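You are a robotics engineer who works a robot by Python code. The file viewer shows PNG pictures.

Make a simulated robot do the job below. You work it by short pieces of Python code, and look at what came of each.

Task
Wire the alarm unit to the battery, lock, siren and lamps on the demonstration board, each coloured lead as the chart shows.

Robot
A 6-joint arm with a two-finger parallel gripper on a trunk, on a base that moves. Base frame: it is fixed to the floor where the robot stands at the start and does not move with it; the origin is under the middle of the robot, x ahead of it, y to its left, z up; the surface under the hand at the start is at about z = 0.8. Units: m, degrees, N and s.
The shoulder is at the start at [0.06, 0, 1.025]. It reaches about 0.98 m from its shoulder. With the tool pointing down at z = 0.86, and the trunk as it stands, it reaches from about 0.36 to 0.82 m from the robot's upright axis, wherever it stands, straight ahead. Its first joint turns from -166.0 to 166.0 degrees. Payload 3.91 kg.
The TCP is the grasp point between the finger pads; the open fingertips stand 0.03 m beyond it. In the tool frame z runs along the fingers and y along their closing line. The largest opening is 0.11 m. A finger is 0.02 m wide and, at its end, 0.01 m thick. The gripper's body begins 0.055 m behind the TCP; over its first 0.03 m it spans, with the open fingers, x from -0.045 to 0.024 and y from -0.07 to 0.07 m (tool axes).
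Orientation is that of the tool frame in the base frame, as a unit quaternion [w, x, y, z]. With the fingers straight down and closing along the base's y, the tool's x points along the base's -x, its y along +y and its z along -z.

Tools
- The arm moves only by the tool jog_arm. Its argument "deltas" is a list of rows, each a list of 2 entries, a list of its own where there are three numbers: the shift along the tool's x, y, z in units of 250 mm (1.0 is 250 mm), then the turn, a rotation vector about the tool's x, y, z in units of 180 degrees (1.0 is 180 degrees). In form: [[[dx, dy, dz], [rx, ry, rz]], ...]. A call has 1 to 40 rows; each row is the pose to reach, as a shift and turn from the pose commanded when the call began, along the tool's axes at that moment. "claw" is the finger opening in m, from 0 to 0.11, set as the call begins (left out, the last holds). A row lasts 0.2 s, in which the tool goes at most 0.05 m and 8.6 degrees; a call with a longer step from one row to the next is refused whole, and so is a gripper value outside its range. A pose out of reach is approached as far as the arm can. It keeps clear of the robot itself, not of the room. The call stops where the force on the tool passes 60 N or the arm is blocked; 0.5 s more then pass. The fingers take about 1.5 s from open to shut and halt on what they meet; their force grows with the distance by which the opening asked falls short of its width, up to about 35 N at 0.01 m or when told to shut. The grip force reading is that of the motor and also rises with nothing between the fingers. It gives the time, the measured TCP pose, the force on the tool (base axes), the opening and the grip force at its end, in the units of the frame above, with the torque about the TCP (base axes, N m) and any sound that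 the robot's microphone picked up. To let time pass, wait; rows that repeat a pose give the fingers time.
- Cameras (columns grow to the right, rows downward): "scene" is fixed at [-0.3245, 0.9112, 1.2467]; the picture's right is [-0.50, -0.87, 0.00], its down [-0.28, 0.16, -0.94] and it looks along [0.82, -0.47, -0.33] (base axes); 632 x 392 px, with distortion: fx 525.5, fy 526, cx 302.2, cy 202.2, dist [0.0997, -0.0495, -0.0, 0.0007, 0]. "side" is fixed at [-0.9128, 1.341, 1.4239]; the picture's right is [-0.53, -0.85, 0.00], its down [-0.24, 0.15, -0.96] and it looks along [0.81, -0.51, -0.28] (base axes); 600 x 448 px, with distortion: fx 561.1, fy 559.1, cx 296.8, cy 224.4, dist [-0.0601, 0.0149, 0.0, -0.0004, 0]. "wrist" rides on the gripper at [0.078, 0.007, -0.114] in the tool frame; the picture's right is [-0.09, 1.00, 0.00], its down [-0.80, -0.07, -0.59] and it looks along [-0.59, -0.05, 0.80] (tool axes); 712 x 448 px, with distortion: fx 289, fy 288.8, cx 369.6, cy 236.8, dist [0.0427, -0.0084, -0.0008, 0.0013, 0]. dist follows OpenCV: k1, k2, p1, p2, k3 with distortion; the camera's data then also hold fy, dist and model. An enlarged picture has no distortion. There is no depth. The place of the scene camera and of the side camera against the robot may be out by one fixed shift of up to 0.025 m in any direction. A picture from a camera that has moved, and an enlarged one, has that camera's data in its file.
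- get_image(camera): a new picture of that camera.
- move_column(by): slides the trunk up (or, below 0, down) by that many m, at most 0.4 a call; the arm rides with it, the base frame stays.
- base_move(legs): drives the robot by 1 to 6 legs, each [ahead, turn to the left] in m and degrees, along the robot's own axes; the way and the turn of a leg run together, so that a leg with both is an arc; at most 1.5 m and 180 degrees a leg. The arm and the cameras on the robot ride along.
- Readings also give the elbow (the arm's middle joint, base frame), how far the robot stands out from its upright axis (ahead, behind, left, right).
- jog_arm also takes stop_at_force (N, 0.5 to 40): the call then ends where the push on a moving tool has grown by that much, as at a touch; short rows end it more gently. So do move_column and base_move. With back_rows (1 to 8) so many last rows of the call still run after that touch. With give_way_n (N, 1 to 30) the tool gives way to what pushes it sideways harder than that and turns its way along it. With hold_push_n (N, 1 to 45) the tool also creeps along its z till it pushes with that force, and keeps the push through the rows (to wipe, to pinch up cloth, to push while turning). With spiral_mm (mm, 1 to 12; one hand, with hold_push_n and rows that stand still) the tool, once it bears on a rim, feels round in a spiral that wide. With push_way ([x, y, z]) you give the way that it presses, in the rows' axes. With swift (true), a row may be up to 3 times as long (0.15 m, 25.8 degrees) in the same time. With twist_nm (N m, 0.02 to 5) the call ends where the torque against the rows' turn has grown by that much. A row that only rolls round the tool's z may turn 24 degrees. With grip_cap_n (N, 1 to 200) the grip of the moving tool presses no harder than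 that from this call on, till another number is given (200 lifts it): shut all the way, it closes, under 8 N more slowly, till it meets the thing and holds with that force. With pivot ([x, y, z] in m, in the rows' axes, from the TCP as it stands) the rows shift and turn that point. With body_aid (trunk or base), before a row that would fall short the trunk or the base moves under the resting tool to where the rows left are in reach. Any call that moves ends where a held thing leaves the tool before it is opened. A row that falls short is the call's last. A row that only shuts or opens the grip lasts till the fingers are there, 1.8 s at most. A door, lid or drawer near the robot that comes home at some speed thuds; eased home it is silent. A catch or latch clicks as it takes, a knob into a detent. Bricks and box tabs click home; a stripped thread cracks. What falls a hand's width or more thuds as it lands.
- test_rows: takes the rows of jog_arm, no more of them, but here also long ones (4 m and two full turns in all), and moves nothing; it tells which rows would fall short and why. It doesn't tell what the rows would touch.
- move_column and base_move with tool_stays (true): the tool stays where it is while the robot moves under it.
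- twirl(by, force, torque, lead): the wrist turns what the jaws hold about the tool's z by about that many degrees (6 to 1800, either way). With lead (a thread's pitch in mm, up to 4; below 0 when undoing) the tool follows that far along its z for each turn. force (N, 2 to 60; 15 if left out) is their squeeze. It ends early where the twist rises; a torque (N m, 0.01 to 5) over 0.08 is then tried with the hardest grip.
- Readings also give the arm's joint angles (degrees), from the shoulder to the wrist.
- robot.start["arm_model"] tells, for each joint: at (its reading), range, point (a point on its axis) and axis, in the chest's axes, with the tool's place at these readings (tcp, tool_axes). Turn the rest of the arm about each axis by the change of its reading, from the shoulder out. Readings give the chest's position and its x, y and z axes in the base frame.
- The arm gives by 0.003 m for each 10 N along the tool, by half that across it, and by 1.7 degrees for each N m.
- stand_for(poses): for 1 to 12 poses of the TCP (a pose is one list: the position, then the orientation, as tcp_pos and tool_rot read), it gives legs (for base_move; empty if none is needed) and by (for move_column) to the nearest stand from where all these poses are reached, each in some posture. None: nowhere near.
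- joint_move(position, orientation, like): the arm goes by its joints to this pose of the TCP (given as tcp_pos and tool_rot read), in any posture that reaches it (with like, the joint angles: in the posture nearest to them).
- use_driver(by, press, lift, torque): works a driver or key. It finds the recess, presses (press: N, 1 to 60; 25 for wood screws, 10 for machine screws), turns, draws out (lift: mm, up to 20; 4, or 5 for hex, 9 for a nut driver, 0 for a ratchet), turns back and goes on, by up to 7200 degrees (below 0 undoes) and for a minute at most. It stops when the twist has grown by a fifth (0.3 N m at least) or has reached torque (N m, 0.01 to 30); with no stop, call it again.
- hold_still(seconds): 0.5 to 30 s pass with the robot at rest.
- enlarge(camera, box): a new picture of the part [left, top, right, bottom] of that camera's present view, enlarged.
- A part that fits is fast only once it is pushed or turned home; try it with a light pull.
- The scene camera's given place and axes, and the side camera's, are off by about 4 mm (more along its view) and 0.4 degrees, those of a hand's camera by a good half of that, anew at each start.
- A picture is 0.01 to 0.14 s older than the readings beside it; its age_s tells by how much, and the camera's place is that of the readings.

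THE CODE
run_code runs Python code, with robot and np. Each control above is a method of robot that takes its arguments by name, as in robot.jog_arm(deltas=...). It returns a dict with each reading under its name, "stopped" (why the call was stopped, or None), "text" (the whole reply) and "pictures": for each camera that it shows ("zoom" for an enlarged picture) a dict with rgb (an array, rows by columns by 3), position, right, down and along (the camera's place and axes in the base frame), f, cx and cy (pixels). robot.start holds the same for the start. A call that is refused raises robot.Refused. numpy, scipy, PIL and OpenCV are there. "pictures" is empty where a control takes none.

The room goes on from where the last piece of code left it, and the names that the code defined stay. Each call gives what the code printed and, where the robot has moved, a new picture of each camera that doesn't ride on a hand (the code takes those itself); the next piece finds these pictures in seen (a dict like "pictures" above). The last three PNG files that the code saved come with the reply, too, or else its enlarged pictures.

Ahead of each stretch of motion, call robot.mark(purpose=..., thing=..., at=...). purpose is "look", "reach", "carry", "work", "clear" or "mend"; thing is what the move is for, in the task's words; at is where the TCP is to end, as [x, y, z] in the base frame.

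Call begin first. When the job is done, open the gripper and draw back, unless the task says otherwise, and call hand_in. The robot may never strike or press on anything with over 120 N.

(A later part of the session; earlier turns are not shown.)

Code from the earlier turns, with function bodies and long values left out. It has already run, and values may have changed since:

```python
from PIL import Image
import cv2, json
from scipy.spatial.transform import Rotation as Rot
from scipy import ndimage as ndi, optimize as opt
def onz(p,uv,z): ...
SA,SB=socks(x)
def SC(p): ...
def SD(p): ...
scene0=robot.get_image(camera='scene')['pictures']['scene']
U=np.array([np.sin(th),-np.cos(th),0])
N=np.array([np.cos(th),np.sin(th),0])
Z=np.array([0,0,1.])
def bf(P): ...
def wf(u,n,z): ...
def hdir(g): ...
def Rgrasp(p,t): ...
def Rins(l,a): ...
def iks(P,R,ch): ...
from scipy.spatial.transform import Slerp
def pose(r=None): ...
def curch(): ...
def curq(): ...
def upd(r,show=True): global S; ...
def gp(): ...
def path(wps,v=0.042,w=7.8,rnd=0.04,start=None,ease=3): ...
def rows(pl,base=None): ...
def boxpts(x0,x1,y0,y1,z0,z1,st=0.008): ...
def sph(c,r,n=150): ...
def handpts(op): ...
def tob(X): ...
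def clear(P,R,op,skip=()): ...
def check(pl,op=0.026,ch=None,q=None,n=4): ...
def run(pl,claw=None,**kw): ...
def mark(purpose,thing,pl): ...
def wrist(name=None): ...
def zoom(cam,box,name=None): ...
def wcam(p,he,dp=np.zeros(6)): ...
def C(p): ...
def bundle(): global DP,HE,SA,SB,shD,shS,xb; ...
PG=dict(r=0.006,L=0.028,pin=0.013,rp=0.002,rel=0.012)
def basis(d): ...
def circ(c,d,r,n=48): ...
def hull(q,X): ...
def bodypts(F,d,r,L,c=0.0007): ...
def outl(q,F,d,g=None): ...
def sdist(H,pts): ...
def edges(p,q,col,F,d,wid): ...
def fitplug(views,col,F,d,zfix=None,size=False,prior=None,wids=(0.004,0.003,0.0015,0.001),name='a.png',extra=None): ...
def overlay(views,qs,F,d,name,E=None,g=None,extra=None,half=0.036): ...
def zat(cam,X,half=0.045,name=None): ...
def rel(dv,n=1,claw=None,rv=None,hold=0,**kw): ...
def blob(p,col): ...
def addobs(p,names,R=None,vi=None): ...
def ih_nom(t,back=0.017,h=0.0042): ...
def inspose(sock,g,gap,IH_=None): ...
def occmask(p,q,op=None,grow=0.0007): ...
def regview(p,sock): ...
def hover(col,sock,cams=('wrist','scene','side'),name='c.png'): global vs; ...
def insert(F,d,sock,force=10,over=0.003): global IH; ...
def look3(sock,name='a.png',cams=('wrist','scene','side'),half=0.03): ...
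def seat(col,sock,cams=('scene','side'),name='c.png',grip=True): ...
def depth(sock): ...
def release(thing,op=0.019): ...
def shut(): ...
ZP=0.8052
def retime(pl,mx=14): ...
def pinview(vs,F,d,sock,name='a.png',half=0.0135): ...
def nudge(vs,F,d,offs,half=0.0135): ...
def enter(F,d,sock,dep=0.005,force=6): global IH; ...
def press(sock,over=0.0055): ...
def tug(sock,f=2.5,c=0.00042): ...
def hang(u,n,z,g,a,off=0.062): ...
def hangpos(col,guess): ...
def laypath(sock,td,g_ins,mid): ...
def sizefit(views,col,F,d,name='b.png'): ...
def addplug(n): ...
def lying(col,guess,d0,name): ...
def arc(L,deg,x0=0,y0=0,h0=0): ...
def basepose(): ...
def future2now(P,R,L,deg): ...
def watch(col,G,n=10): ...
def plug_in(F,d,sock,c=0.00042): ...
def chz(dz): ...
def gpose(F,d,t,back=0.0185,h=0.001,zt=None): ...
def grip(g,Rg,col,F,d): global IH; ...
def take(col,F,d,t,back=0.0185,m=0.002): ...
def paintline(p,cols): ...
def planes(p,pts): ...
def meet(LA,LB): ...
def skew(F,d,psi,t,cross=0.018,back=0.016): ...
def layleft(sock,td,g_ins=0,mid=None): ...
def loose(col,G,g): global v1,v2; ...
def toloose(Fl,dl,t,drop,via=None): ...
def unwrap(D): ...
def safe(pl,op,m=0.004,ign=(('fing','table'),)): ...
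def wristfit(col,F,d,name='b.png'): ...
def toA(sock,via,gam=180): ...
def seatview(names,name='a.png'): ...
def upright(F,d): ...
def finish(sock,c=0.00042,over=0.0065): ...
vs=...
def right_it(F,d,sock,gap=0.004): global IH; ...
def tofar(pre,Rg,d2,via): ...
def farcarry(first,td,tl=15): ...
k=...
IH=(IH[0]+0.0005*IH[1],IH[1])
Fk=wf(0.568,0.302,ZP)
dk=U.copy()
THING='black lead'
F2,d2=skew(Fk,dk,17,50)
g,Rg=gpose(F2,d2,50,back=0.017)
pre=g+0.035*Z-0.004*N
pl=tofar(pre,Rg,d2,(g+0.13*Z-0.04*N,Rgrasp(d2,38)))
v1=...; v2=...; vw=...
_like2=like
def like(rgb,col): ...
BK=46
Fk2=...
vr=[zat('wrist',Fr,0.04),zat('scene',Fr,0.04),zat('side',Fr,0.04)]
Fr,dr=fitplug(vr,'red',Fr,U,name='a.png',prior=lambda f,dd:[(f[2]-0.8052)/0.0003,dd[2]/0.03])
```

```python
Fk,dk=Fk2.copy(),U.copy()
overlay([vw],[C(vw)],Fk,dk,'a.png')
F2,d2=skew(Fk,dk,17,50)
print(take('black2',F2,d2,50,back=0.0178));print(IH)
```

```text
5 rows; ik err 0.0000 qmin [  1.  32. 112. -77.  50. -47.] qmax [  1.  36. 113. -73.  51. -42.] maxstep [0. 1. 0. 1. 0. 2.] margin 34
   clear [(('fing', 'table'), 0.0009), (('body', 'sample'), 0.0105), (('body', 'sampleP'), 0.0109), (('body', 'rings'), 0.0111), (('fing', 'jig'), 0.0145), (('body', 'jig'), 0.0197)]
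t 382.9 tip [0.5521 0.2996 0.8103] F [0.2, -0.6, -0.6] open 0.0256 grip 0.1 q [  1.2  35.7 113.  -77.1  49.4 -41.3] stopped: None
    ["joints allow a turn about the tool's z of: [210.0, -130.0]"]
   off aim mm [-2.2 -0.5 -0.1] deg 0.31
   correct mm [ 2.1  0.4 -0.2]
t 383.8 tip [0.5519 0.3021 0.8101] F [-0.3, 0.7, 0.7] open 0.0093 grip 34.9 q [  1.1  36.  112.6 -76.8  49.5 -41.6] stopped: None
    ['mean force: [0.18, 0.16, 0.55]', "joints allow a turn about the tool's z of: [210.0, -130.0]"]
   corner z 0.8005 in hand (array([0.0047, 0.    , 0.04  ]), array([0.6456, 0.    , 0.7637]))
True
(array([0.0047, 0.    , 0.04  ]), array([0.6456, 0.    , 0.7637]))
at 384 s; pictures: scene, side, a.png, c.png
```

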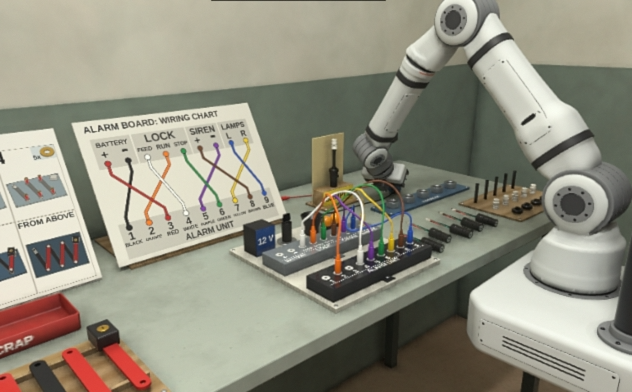

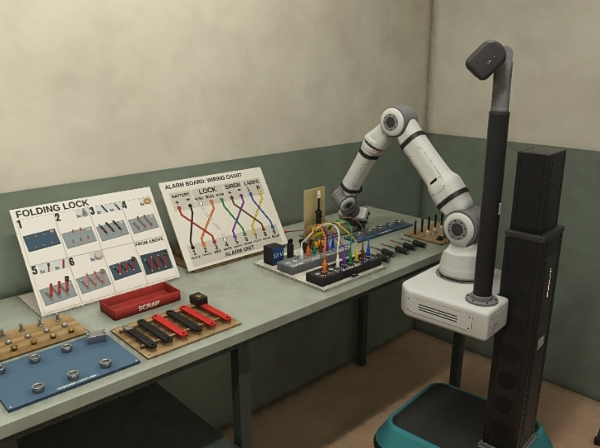

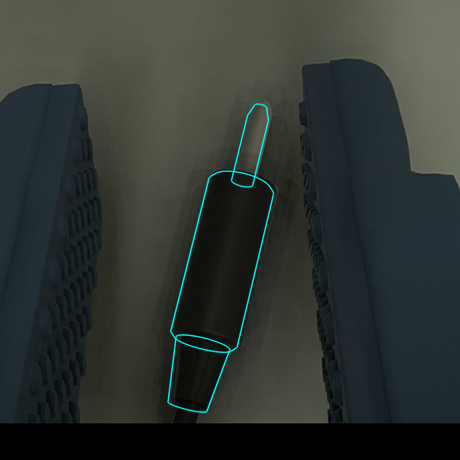

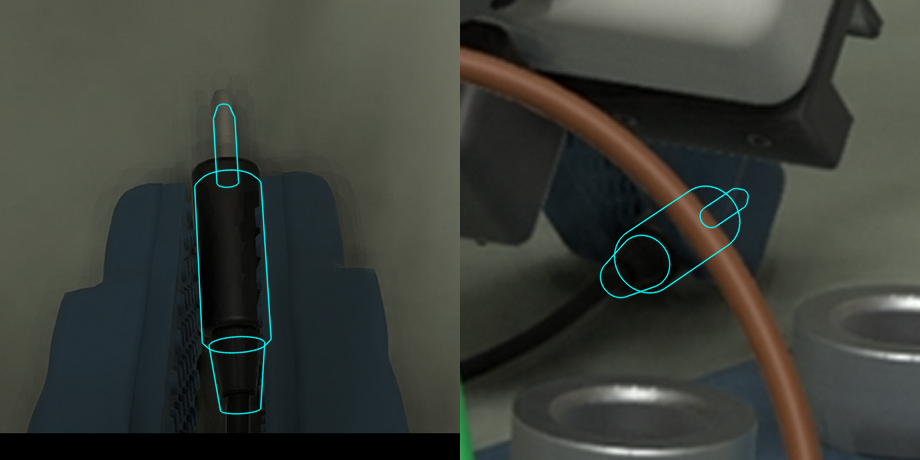

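```python
IH=(IH[0]+0.0022*IH[1],IH[1])
g0,R0=gp();td=(-0.195,0.01)
first=[(g0+0.05*Z-0.004*N,R0),(wf(0.535,0.292,0.96),Rgrasp(d2,38)),(wf(0.51,0.29,1.10),Rgrasp(hdir(-60),30))]
pl=farcarry(first,td,15)
if safe(pl,0.0096):
    mark('carry',THING,pl);r=run(pl)
```

```text
40 rows; ik err 0.0000 qmin [ -63.    6.   36.  -77.   49. -141.] qmax [  6.  42. 113. -14.  95. -42.] maxstep [4. 4. 5. 7. 3. 9.] margin 20
   clear [(('fing', 'table'), 0.0049), (('body', 'sampleP'), 0.0112), (('body', 'rings'), 0.0124), (('body', 'sample'), 0.0139), (('fing', 'jig'), 0.0229), (('body', 'jig'), 0.0241)]
t 392.1 tip [-0.1969  0.0713  1.1064] F [0.2, -0.6, -0.1] open 0.0093 grip 35.1 q [ -63.4   42.3   36.9  -14.    94.9 -114.6] stopped: None
    ["joints allow a turn about the tool's z of: [280.0, -50.0]"]
   off aim mm [-3.   1.4 -3.6] deg 0.24
at 392 s; pictures: scene, side
```

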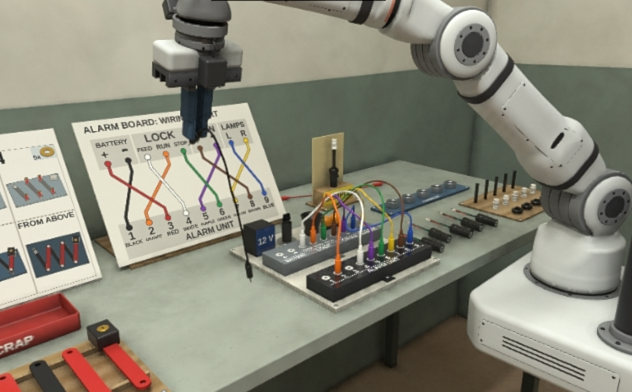

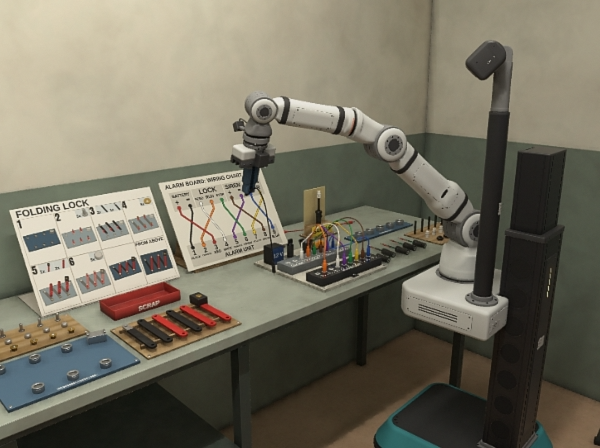

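```python
r=upd(robot.hold_still(seconds=9))
G=wf(td[0],td[1],0.875)
ims=[]
for i in range(4):
    v=zat('scene',G,0.06);p=v['rgb'];h,w=p.shape[:2];m=min(h,w)
    ims.append(cv2.resize(p[(h-m)//2:(h+m)//2,(w-m)//2:(w+m)//2],(330,330)))
Image.fromarray(np.hstack(ims)).save('b.png')
pl=layleft(SB[1],td);pl+=[pl[-1]]*2
print(safe(pl,0.0096))
```

```text
t 405.1 tip [-0.1965  0.0716  1.1065] F [0.1, 1.3, -0.4] open 0.0093 grip 35.2 q [ -63.4   42.3   36.9  -14.    94.9 -114.6] stopped: None
    ['mean force: [-0.09, -0.04, -0.13]']
22 rows; ik err 0.0000 qmin [ -63.   35.   33.  -14.   85. -150.] qmax [ -32.   46.   76.   22.   99. -115.] maxstep [2. 4. 9. 5. 5. 3.] margin 16
   clear [(('fing', 'B3'), 0.009), (('fing', 'blkB'), 0.0274), (('fing', 'batt'), 0.0362), (('fing', 'B4'), 0.0372), (('body', 'key'), 0.038), (('fing', 'key'), 0.0454)]
True
at 405 s; pictures: scene, side, b.png
```

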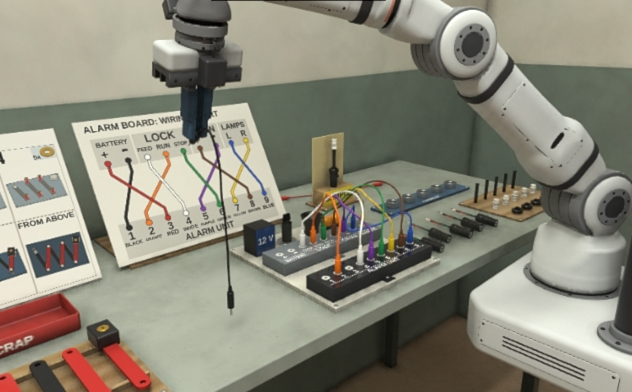

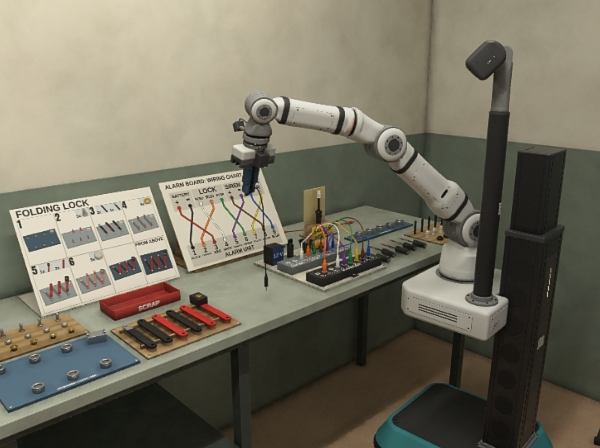

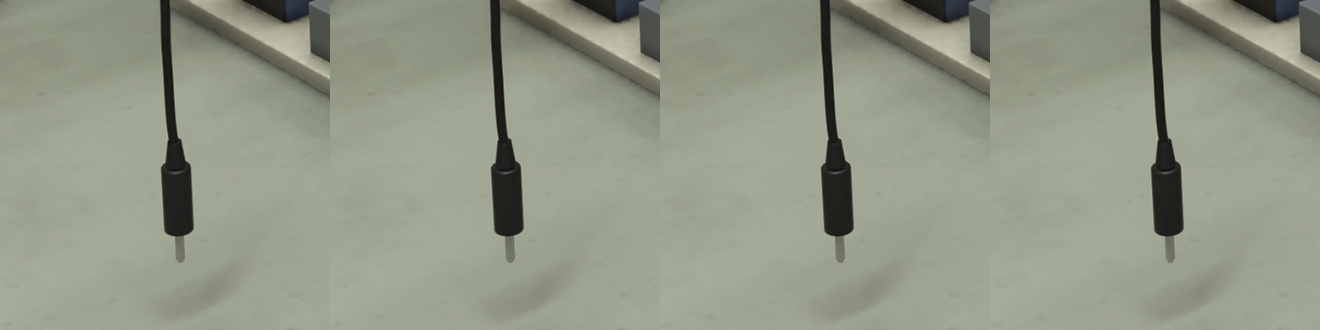

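```python
def hover0(sock,cams=('wrist','scene','side')):
    global vs
    P,R=pose();F0=P+R@IH[0];d0=R@IH[1]
    vs=[zat(c,sock+0.02*Z,0.04) for c in cams]
    for v in vs: v['occ']=occmask(v,regview(v,sock))
    print();show(F0,d0,sock);return F0,d0
def show(F,d,sock):
    e=F+d*PG['pin']-sock;P,R=pose();print('tip - socket',np.round([e@U*1e3,e@N*1e3,e[2]*1e3],2),'tilt %.1f'%np.degrees(np.arccos(-d[2])),'in hand',R.T@(F-P))
    overlay(vs,[v['q'] for v in vs],F,d,'c.png')
    im=np.array(Image.open('c.png').convert('RGB'));Image.fromarray((255*(im/255.)**0.65).astype(np.uint8)).save('c.png')
    pinview(vs,F,d,sock)
mark('carry',THING,pl);r=run(pl)
F,d=hover0(SB[1])
```

```text
t 409.6 tip [0.029  0.1381 0.8719] F [0.0, 0.5, 0.0] open 0.0093 grip 34.9 q [ -31.6   45.5   75.3   21.9   93.3 -149.8] stopped: None
    ['mean force: [-0.21, -0.13, -0.31]', "joints allow a turn about the tool's z of: [320.0, -20.0]"]
   off aim mm [ 1.6  0.5 -0.1] deg 0.39
wrist ring shift mm [-0.3 -0.2] area 1.00; scene ring not registered 0.75; side ring shift mm [-0.   0.2] area 1.02; 
tip - socket [0.16 1.88 7.78] tilt 0.4 in hand [ 0.0061 -0.      0.0417]
px per mm 17.0
at 410 s; pictures: scene, side, c.png, a.png
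```

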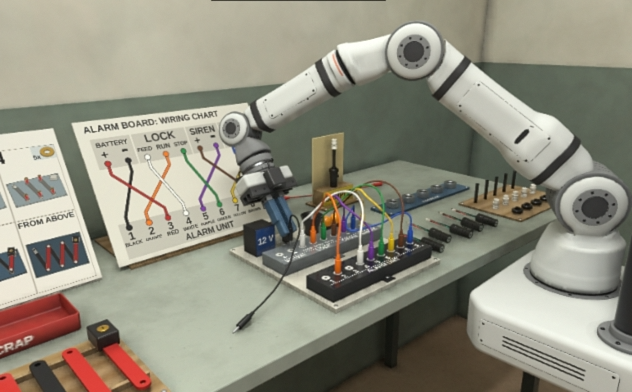

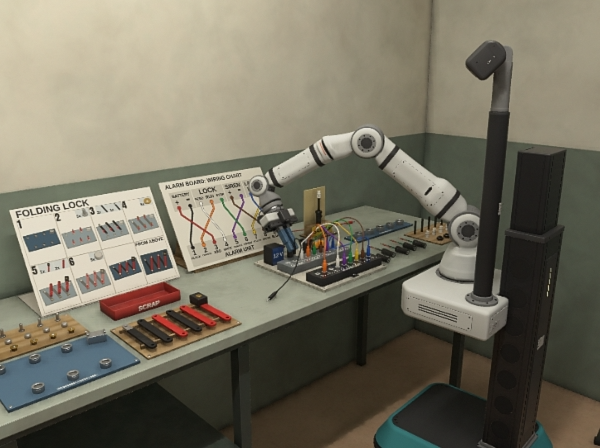

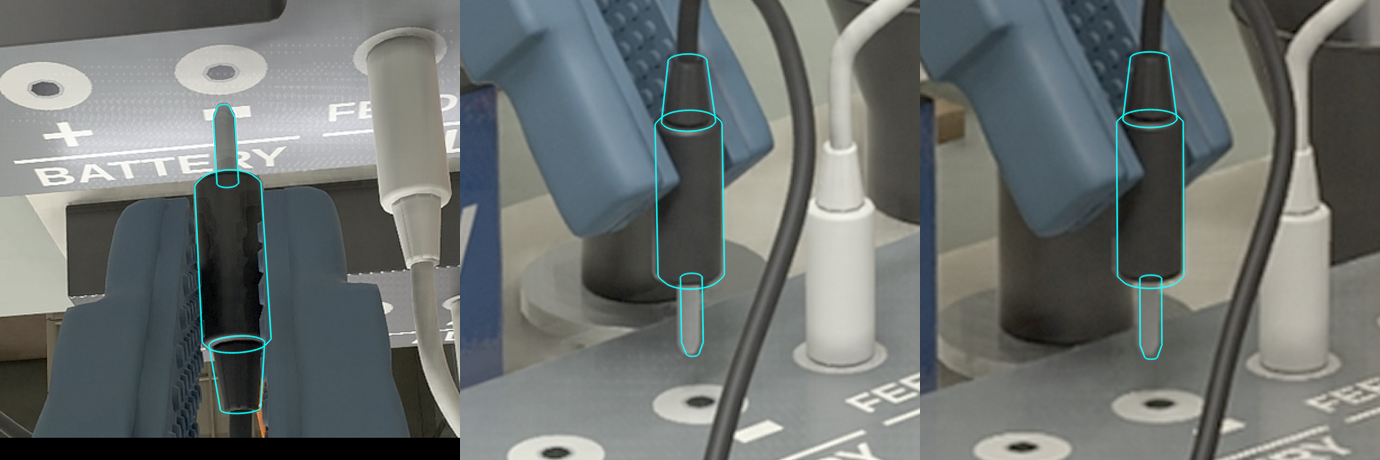

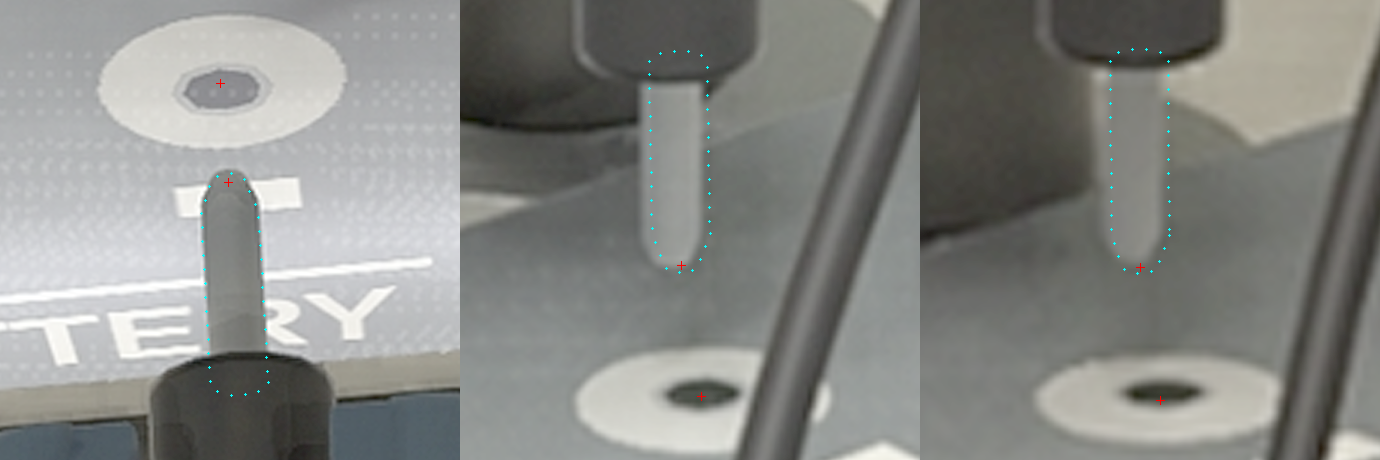

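```python
F2=nudge(vs,F,d,[(-3,-3),(-10,-3),(-10,-1)])
ok=plug_in(F2,d,SB[1],c=0.00045);print(ok);look3(SB[1]);seatview(['B2','B3','B4'],'b.png')
```

```text
tip - socket [-0.05  2.46  7.83]
t 411.1 tip [0.0296 0.135  0.86  ] F [-0.5, 3.5, 1.2] open 0.0093 grip 35.1 q [ -31.6   45.9   76.6   22.2   91.7 -150.5] stopped: None
    ["joints allow a turn about the tool's z of: [320.0, -20.0]"]
   front - socket mm [ 0.34 -0.65  8.95]
t 412.4 tip [0.0278 0.134  0.8499] F [0.3, 1.1, 12.0] open 0.0093 grip 34.8 q [ -31.6   47.    76.6   22.3   91.  -150.9] stopped: None
    ['mean force: [1.31, 2.56, 9.89]', "joints allow a turn about the tool's z of: [320.0, -20.0]", 'heard: snap']
   front - socket mm [-1.4  -1.74 -1.2 ]
t 413.1 tip [0.0278 0.1342 0.8498] F [0.2, 1.8, 15.5] open 0.0093 grip 34.8 q [ -31.5   47.1   76.4   22.4   91.2 -150.9] stopped: None
    ['mean force: [0.93, 1.99, 15.1]', "joints allow a turn about the tool's z of: [320.0, -20.0]"]
   front - socket mm [-1.46 -1.69 -1.21]
t 414.0 tip [0.0276 0.134  0.8499] F [0.3, 2.9, -3.8] open 0.0093 grip 35.3 q [ -31.7   46.5   77.    22.    90.6 -150.7] stopped: None
    ['mean force: [0.51, 2.54, -3.54]', "joints allow a turn about the tool's z of: [320.0, -20.0]"]
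   front - socket mm [-1.63 -1.69 -1.2 ]
snap True moved under pull mm 0.01
True
at 414 s; pictures: scene, side, a.png, b.png
```

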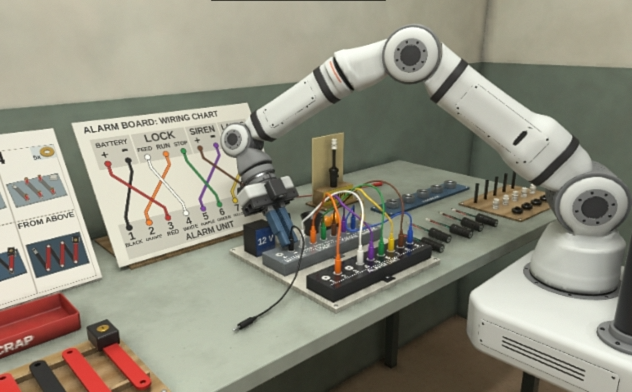

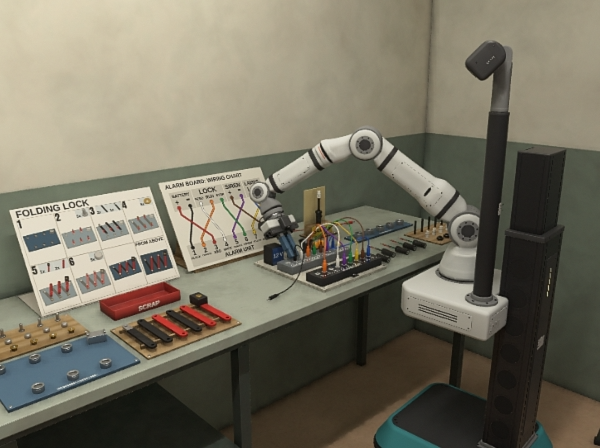

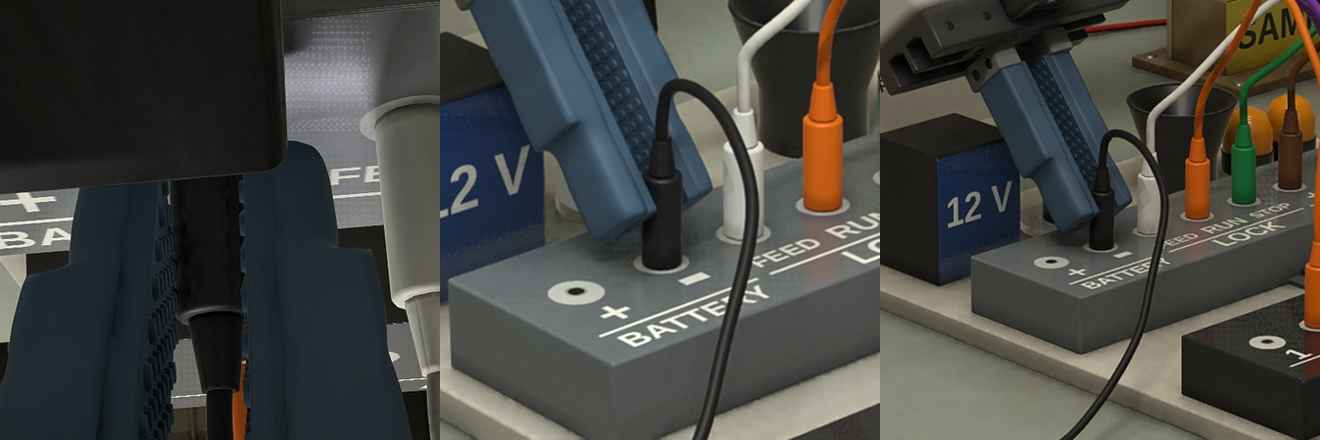

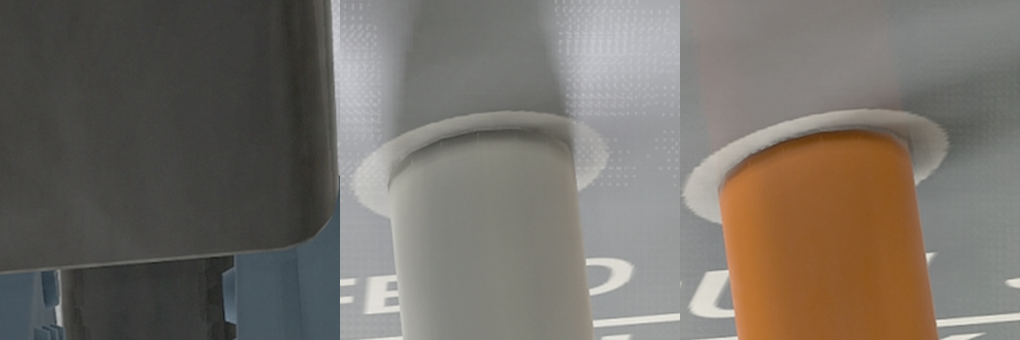

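```python
addplug('B2')
G=onz(SC(scene0),np.array([244.,323.]),0.806);BK=70
Fl,dl=loose('black2',G,105)
print(np.degrees(np.arctan2(-dl@U,dl@N)))
dl0=np.array([dl[0],dl[1],0]);dl0/=np.linalg.norm(dl0)
pl=toloose(Fl,dl0,50,0);print(safe(pl,0.018,m=0.002))
g,Rg=gpose(Fl,dl0,50);print([(a,b,round(float(c),4)) for c,a,b in sorted(clear(g-0.027*Rg[:,2],Rg,0.024))][:5])
```

```text
[-0.1606  0.0132  0.806 ]
black2 front [-0.1752  0.0098  0.8053] dir [-0.964 -0.266 -0.02 ] r,L 0.0052 0.0264 n [52, 56] rms 1.24
105.43106171494284
40 rows; ik err 0.0000 qmin [ -54.   27.   70.   -0.   35. -151.] qmax [-31.  46. 111.  90.  95.  84.] maxstep [ 2.  4.  4. 12.  5. 13.] margin 20
   clear [(('fing', 'B2'), 0.0022), (('fing', 'B3'), 0.0063), (('fing', 'blkB'), 0.0168), (('fing', 'batt'), 0.0256), (('body', 'key'), 0.0279), (('fing', 'table'), 0.0305)]
True
[('fing', 'table', 0.0005), ('body', 'blkA', 0.0246), ('body', 'table', 0.0283), ('flange', 'blkA', 0.0318), ('body', 'board', 0.0366)]
at 414 s; pictures: scene, side, a.png, b.png
```

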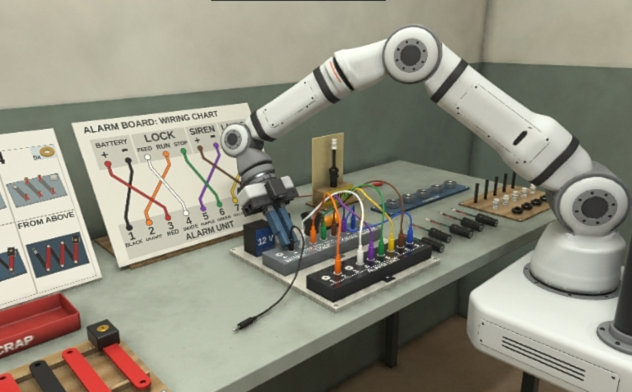

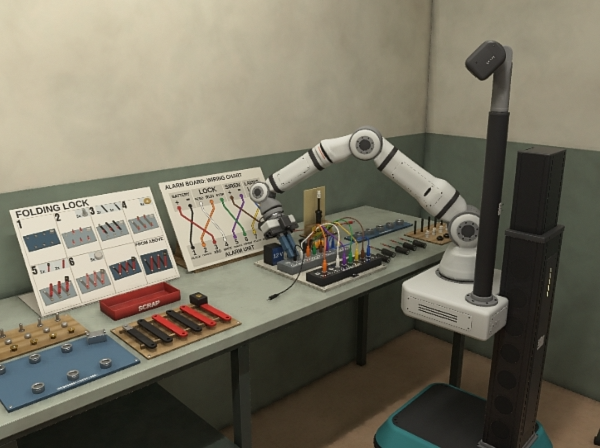

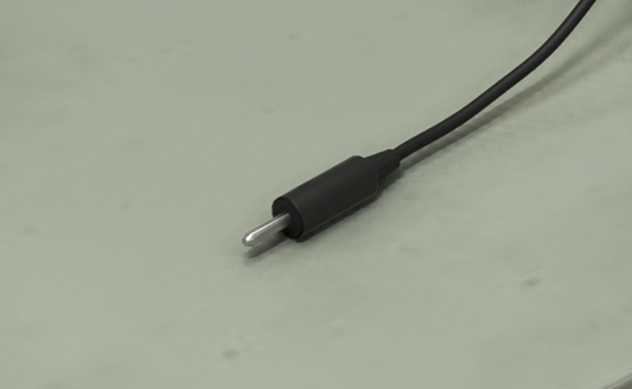

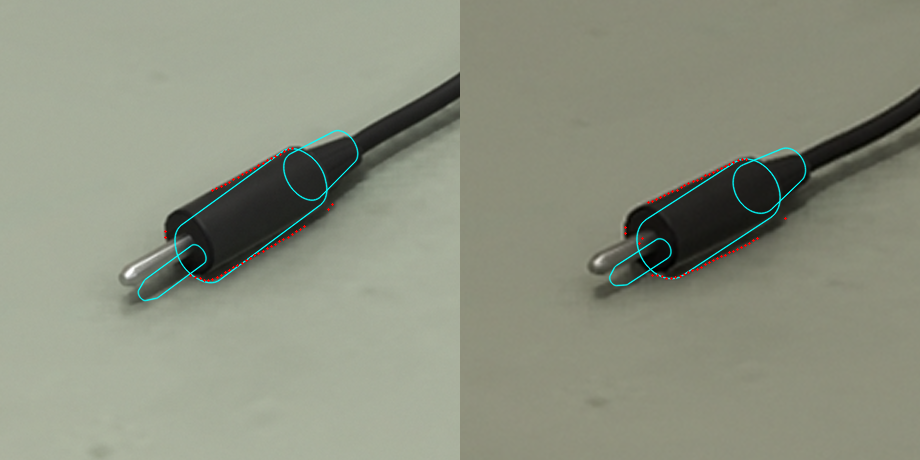

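```python
q=C(v1);T=onz(q,np.array([246.,241.]),0.8050);B=onz(q,np.array([397.,157.]),0.8056)
dl=(T-B)/np.linalg.norm(T-B);Fl=T-dl*(PG['pin']-0.0005);print(np.linalg.norm(T-B),bf(Fl),np.degrees(np.arctan2(-dl@U,dl@N)))
dl0=np.array([dl[0],dl[1],0]);dl0/=np.linalg.norm(dl0)
release(THING,0.017)
pl=toloose(Fl,dl0,50,0);pl+=[pl[-1]]*2
if safe(pl,0.018,m=0.001):
    mark('reach',THING,pl)
    k=max(len(pl)-38,6)
    r=run(pl[:k])
    if not r['stopped']: r=run(pl[k:],claw=0.024)
    vw=zat('wrist',Fl,0.04,'a.png');vw['occ']=occmask(vw,C(vw))
    v1=zat('scene',Fl,0.04);v2=zat('side',Fl,0.04)
    overlay([vw,v1,v2],[C(v) for v in (vw,v1,v2)],Fl,dl,'b.png')
```

```text
0.04938451177815919 [-0.1749  0.0135  0.8052] 97.03428712521553
t 415.6 tip [0.0277 0.134  0.8496] F [0.2, -0.2, 0.1] open 0.0172 grip 0.2 q [ -31.7   46.6   77.    22.1   90.5 -150.7] stopped: None
    ['mean force: [0.08, 0.07, 0.23]', "joints allow a turn about the tool's z of: [320.0, -20.0]"]
44 rows; ik err 0.0000 qmin [ -54.   25.   70.   -0.   28. -151.] qmax [-31.  47. 115. 102.  95.  89.] maxstep [ 2.  4.  4. 11.  5.  9.] margin 20
   clear [(('fing', 'B2'), 0.0023), (('fing', 'B3'), 0.0062), (('fing', 'blkB'), 0.0165), (('fing', 'batt'), 0.0254), (('body', 'key'), 0.0275), (('fing', 'table'), 0.0305)]
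t 417.3 tip [-0.0035  0.1882  0.9854] F [0.0, -0.9, -1.4] open 0.0172 grip 0.1 q [ -36.1   33.7   70.4    9.4   83.2 -126.6] stopped: None
    ["joints allow a turn about the tool's z of: [290.0, -40.0]"]
   off aim mm [ 2.2 -2.3  3. ] deg 0.63
Traceback (most recent call last):
  File "code136", line 10, in <module>
    if not r['stopped']: r=run(pl[k:],claw=0.024)
                           ~~~^^^^^^^^^^^^^^^^^^^
  File "code13", line 86, in run
    r=robot.jog_arm(deltas=rows([pl[i] for i in I],base),**a);upd(r,j==k-1 or r['stopped'] is not None)
Refused: row 1 steps farther than a row can; nothing moved
at 417 s; pictures: scene, side
```

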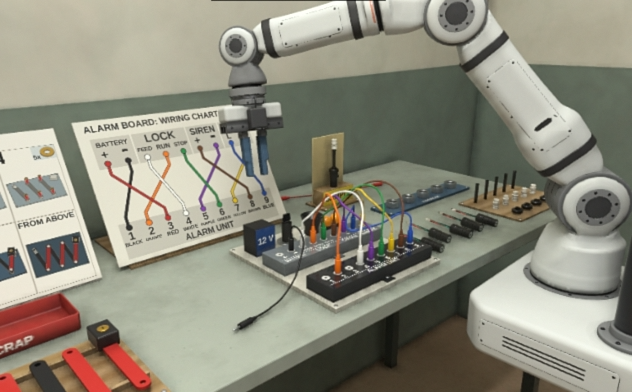

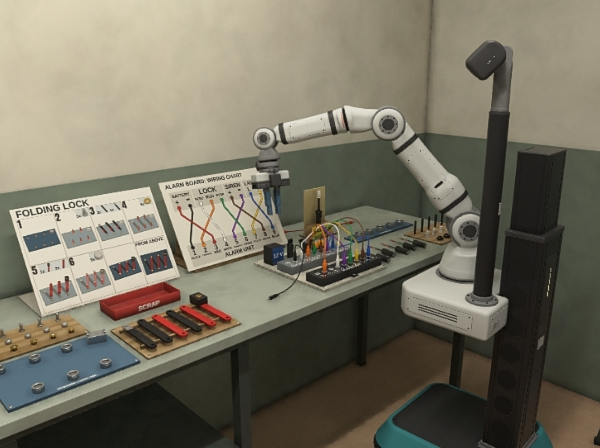

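```python
def soften(pl):
    P,R=pose();P1,R1=pl[0];return [((P+P1)/2,Slerp([0,1],Rot.from_matrix([R,R1]))(0.5).as_matrix())]+list(pl)
p2=soften(pl[k:]);print(len(p2))
mark('reach',THING,p2);r=run(p2,claw=0.024)
vw=zat('wrist',Fl,0.04,'a.png');vw['occ']=occmask(vw,C(vw))
v1=zat('scene',Fl,0.04);v2=zat('side',Fl,0.04)
overlay([vw,v1,v2],[C(v) for v in (vw,v1,v2)],Fl,dl,'b.png')
```

```text
39
t 425.2 tip [-0.1609  0.0151  0.8391] F [-0.7, -0.2, -0.2] open 0.0242 grip 0.1 q [-50.8  31.6 114.5 102.   31.5  45.9] stopped: None
    ['mean force: [0.16, 0.17, -0.02]', "joints allow a turn about the tool's z of: [120.0, -210.0]"]
   off aim mm [-0.2  0.3 -0.8] deg 0.44
at 425 s; pictures: scene, side, a.png, b.png
```

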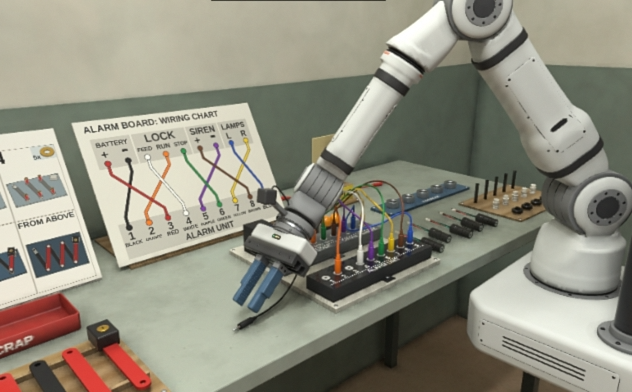

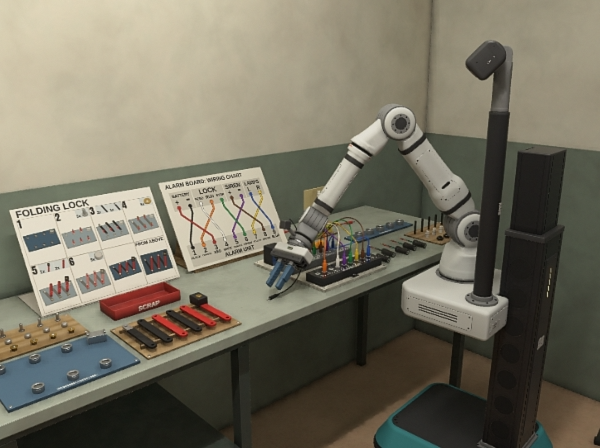

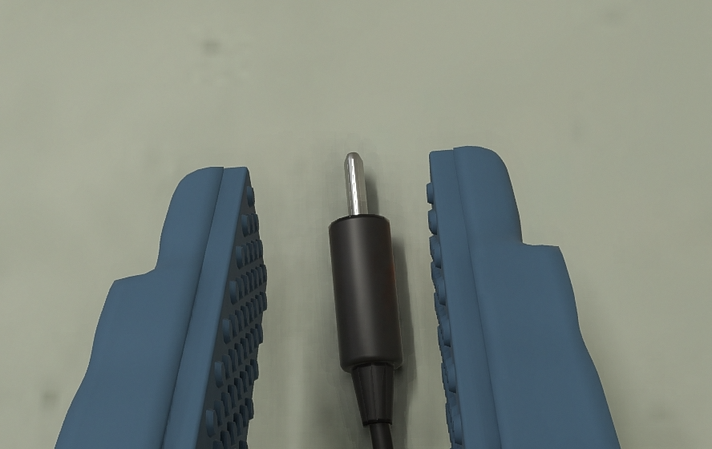

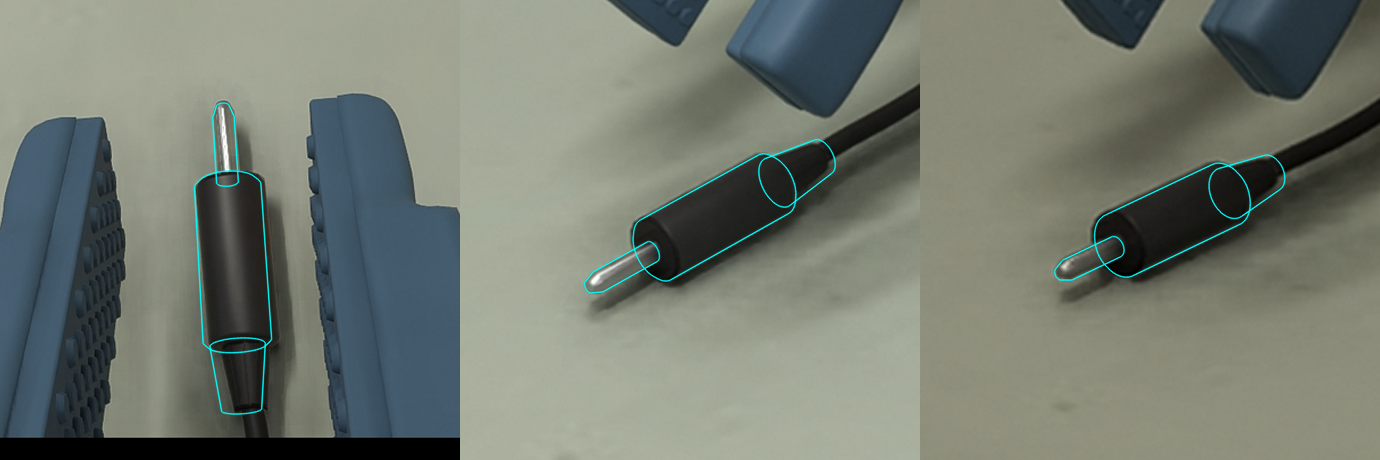

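```python
dl2=Rot.from_euler('z',1.5,degrees=True).apply(dl)
print(take('black2',Fl,dl2,50));print(IH)
via=[(wf(-0.115,0.025,0.92),Rgrasp(hdir(115),25)),(wf(-0.05,-0.005,0.96),Rins(hdir(158),12))]
pl=toA(SA[0],via);gh2,Rh=inspose(SA[0],180,-0.013);print(safe(pl+[(gh2-0.027*Rh[:,2],Rh)],0.0096))
```

```text
5 rows; ik err 0.0000 qmin [-51.  32. 114. 101.  32.  41.] qmax [-50.  35. 114. 104.  33.  46.] maxstep [0. 1. 0. 2. 1. 2.] margin 32
   clear [(('fing', 'table'), 0.0009), (('body', 'blkA'), 0.0259), (('flange', 'A2'), 0.0296), (('body', 'table'), 0.0298), (('flange', 'blkA'), 0.0316), (('body', 'board'), 0.0379)]
t 426.4 tip [-0.1616  0.0147  0.8092] F [-0.9, 0.2, -0.3] open 0.0242 grip 0.0 q [-50.3  35.2 114.  104.3  33.4  40.8] stopped: None
    ["joints allow a turn about the tool's z of: [130.0, -210.0]"]
   off aim mm [-1.   0.6 -1.3] deg 0.42
   correct mm [ 1.  -0.7  0.8]
t 427.3 tip [-0.1607  0.0165  0.8099] F [-0.4, -0.6, -0.1] open 0.0093 grip 35.8 q [-50.2  35.1 113.9 104.   33.4  41. ] stopped: None
    ['mean force: [0.22, 0.37, 0.2]', "joints allow a turn about the tool's z of: [130.0, -210.0]"]
   corner z 0.8004 in hand (array([0.0052, 0.    , 0.0405]), array([0.6377, 0.    , 0.7703]))
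True
(array([0.0052, 0.    , 0.0405]), array([0.6377, 0.    , 0.7703]))
28 rows; ik err 0.0000 qmin [-77.  11.  96. -63.  32.  41.] qmax [-49.  35. 125. 104.  63. 129.] maxstep [ 3.  3.  5. 12.  6.  9.] margin 22
   clear [(('fing', 'blkA'), 0.005), (('fing', 'A2'), 0.0084), (('fing', 'table'), 0.0091), (('body', 'blkA'), 0.0302), (('fing', 'board'), 0.032), (('flange', 'A2'), 0.0342)]
True
at 427 s; pictures: scene, side, c.png
```

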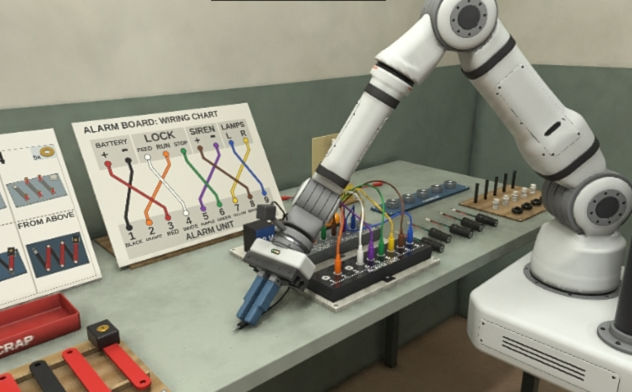

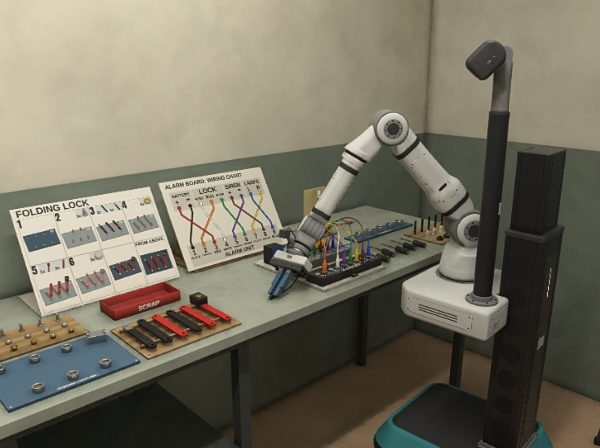

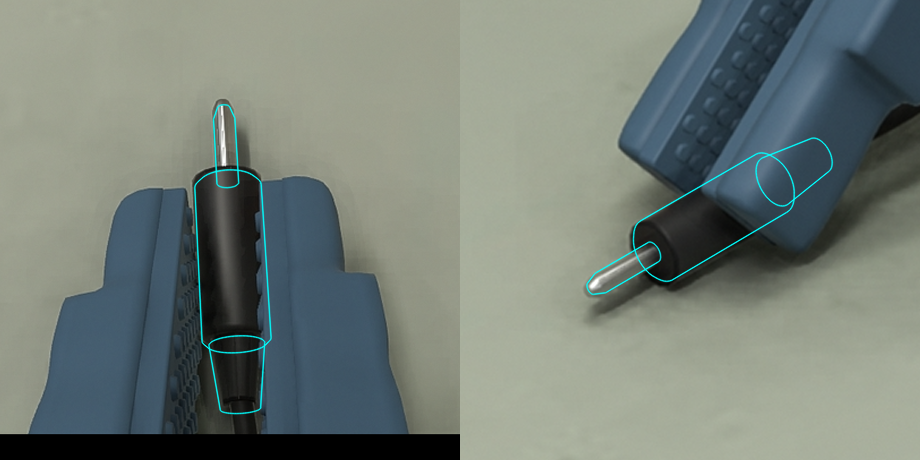

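```python
IH=(IH[0]+0.0009*IH[1],IH[1])
pl=toA(SA[0],via)
if safe(pl,0.0096):
    mark('carry',THING,pl);r=run(pl)
    F,d=hover0(SA[0])
```

```text
27 rows; ik err 0.0000 qmin [-77.  11.  96. -60.  32.  41.] qmax [-49.  35. 125. 104.  63. 124.] maxstep [ 3.  3.  5. 12.  6.  9.] margin 22
   clear [(('fing', 'A2'), 0.0089), (('fing', 'table'), 0.0091), (('fing', 'blkA'), 0.0269), (('body', 'blkA'), 0.0302), (('flange', 'A2'), 0.0342), (('body', 'table'), 0.0374)]
t 433.0 tip [ 0.001  -0.0034  0.872 ] F [0.1, 0.1, -0.3] open 0.0093 grip 34.5 q [-73.7  18.3 124.5 -60.3  46.1 124.6] stopped: None
    ['mean force: [-0.16, -0.23, -0.46]', "joints allow a turn about the tool's z of: [40.0, -290.0]"]
   off aim mm [ 0.1 -0.8  0.3] deg 0.27
wrist ring shift mm [-0.9 -0.5] area 0.98; scene ring shift mm [-0.1  0.1] area 0.99; side ring shift mm [-0.  0.] area 1.00; 
tip - socket [0.81 0.08 8.38] tilt 0.2 in hand [ 0.0058 -0.      0.0412]
px per mm 17.0
at 433 s; pictures: scene, side, c.png, a.png
```

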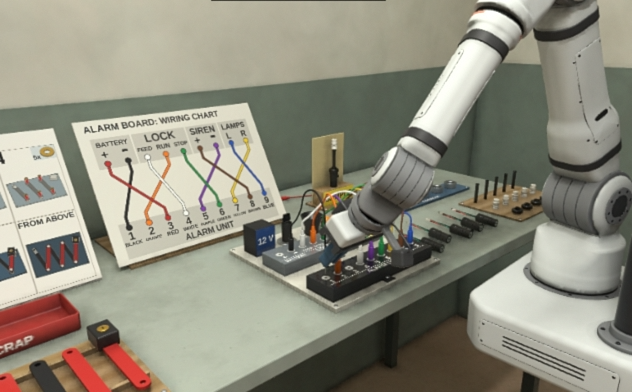

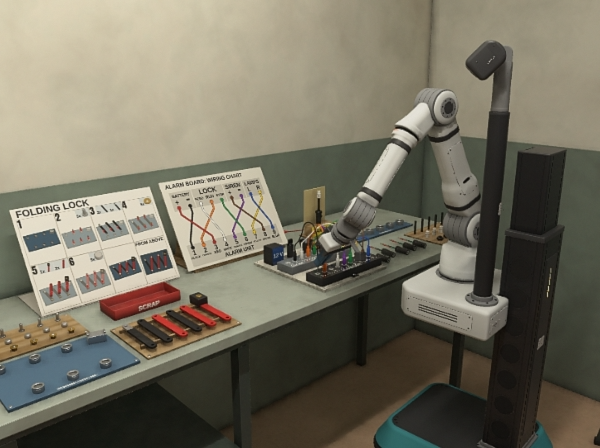

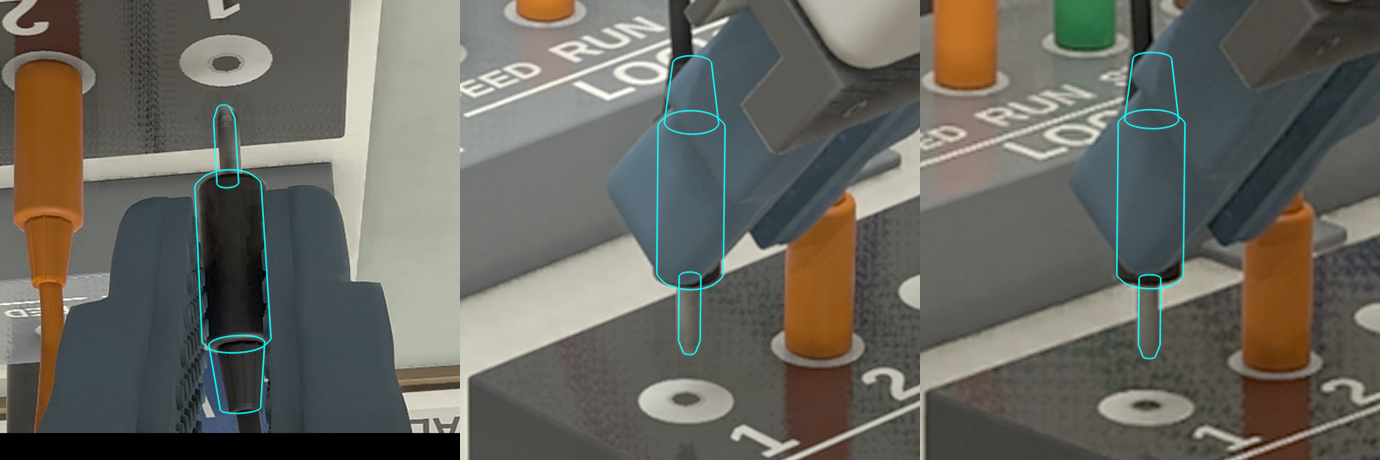

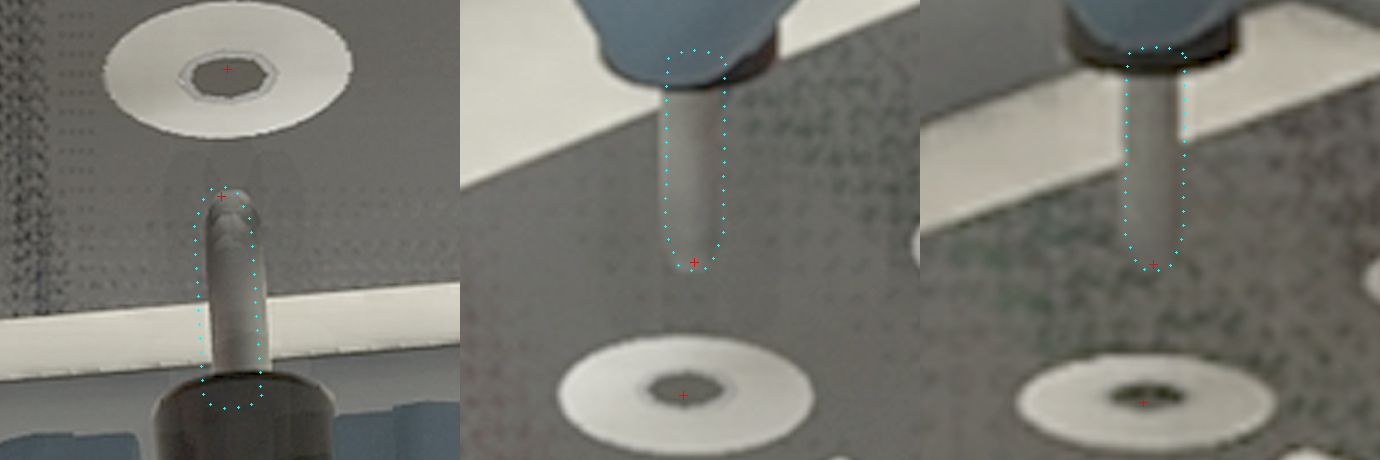

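```python
F2=nudge(vs,F,d,[(10,1),(-9,3),(-7,2)])
ok=plug_in(F2,d,SA[0],c=0.00042);print(ok);look3(SA[0]);seatview(['A1','A2','A4'],'b.png')
```

```text
tip - socket [0.24 0.17 8.39]
t 434.4 tip [ 0.0006 -0.0044  0.8616] F [0.9, -0.7, 0.8] open 0.0093 grip 34.8 q [-73.8  19.6 124.8 -61.8  45.5 126.8] stopped: None
    ["joints allow a turn about the tool's z of: [40.0, -300.0]"]
   front - socket mm [-0.1  -0.82 11.04]
t 435.8 tip [ 0.0005 -0.0054  0.8498] F [1.5, -1.5, 17.1] open 0.0093 grip 34.9 q [-74.2  21.2 125.4 -64.4  45.  130.3] stopped: None
    ['mean force: [2.4, -0.79, 15.91]', "joints allow a turn about the tool's z of: [40.0, -300.0]", 'heard: snap']
   front - socket mm [-0.24 -1.59 -0.67]
t 436.7 tip [ 0.0003 -0.0038  0.8511] F [-0.4, 0.5, -5.2] open 0.0093 grip 34.6 q [-73.7  20.7 125.2 -62.9  44.4 128.3] stopped: None
    ['mean force: [0.22, 0.08, -5.05]', "joints allow a turn about the tool's z of: [40.0, -300.0]"]
   front - socket mm [-0.48 -0.27  0.5 ]
snap True moved under pull mm 1.17
True
at 437 s; pictures: scene, side, a.png, b.png
```

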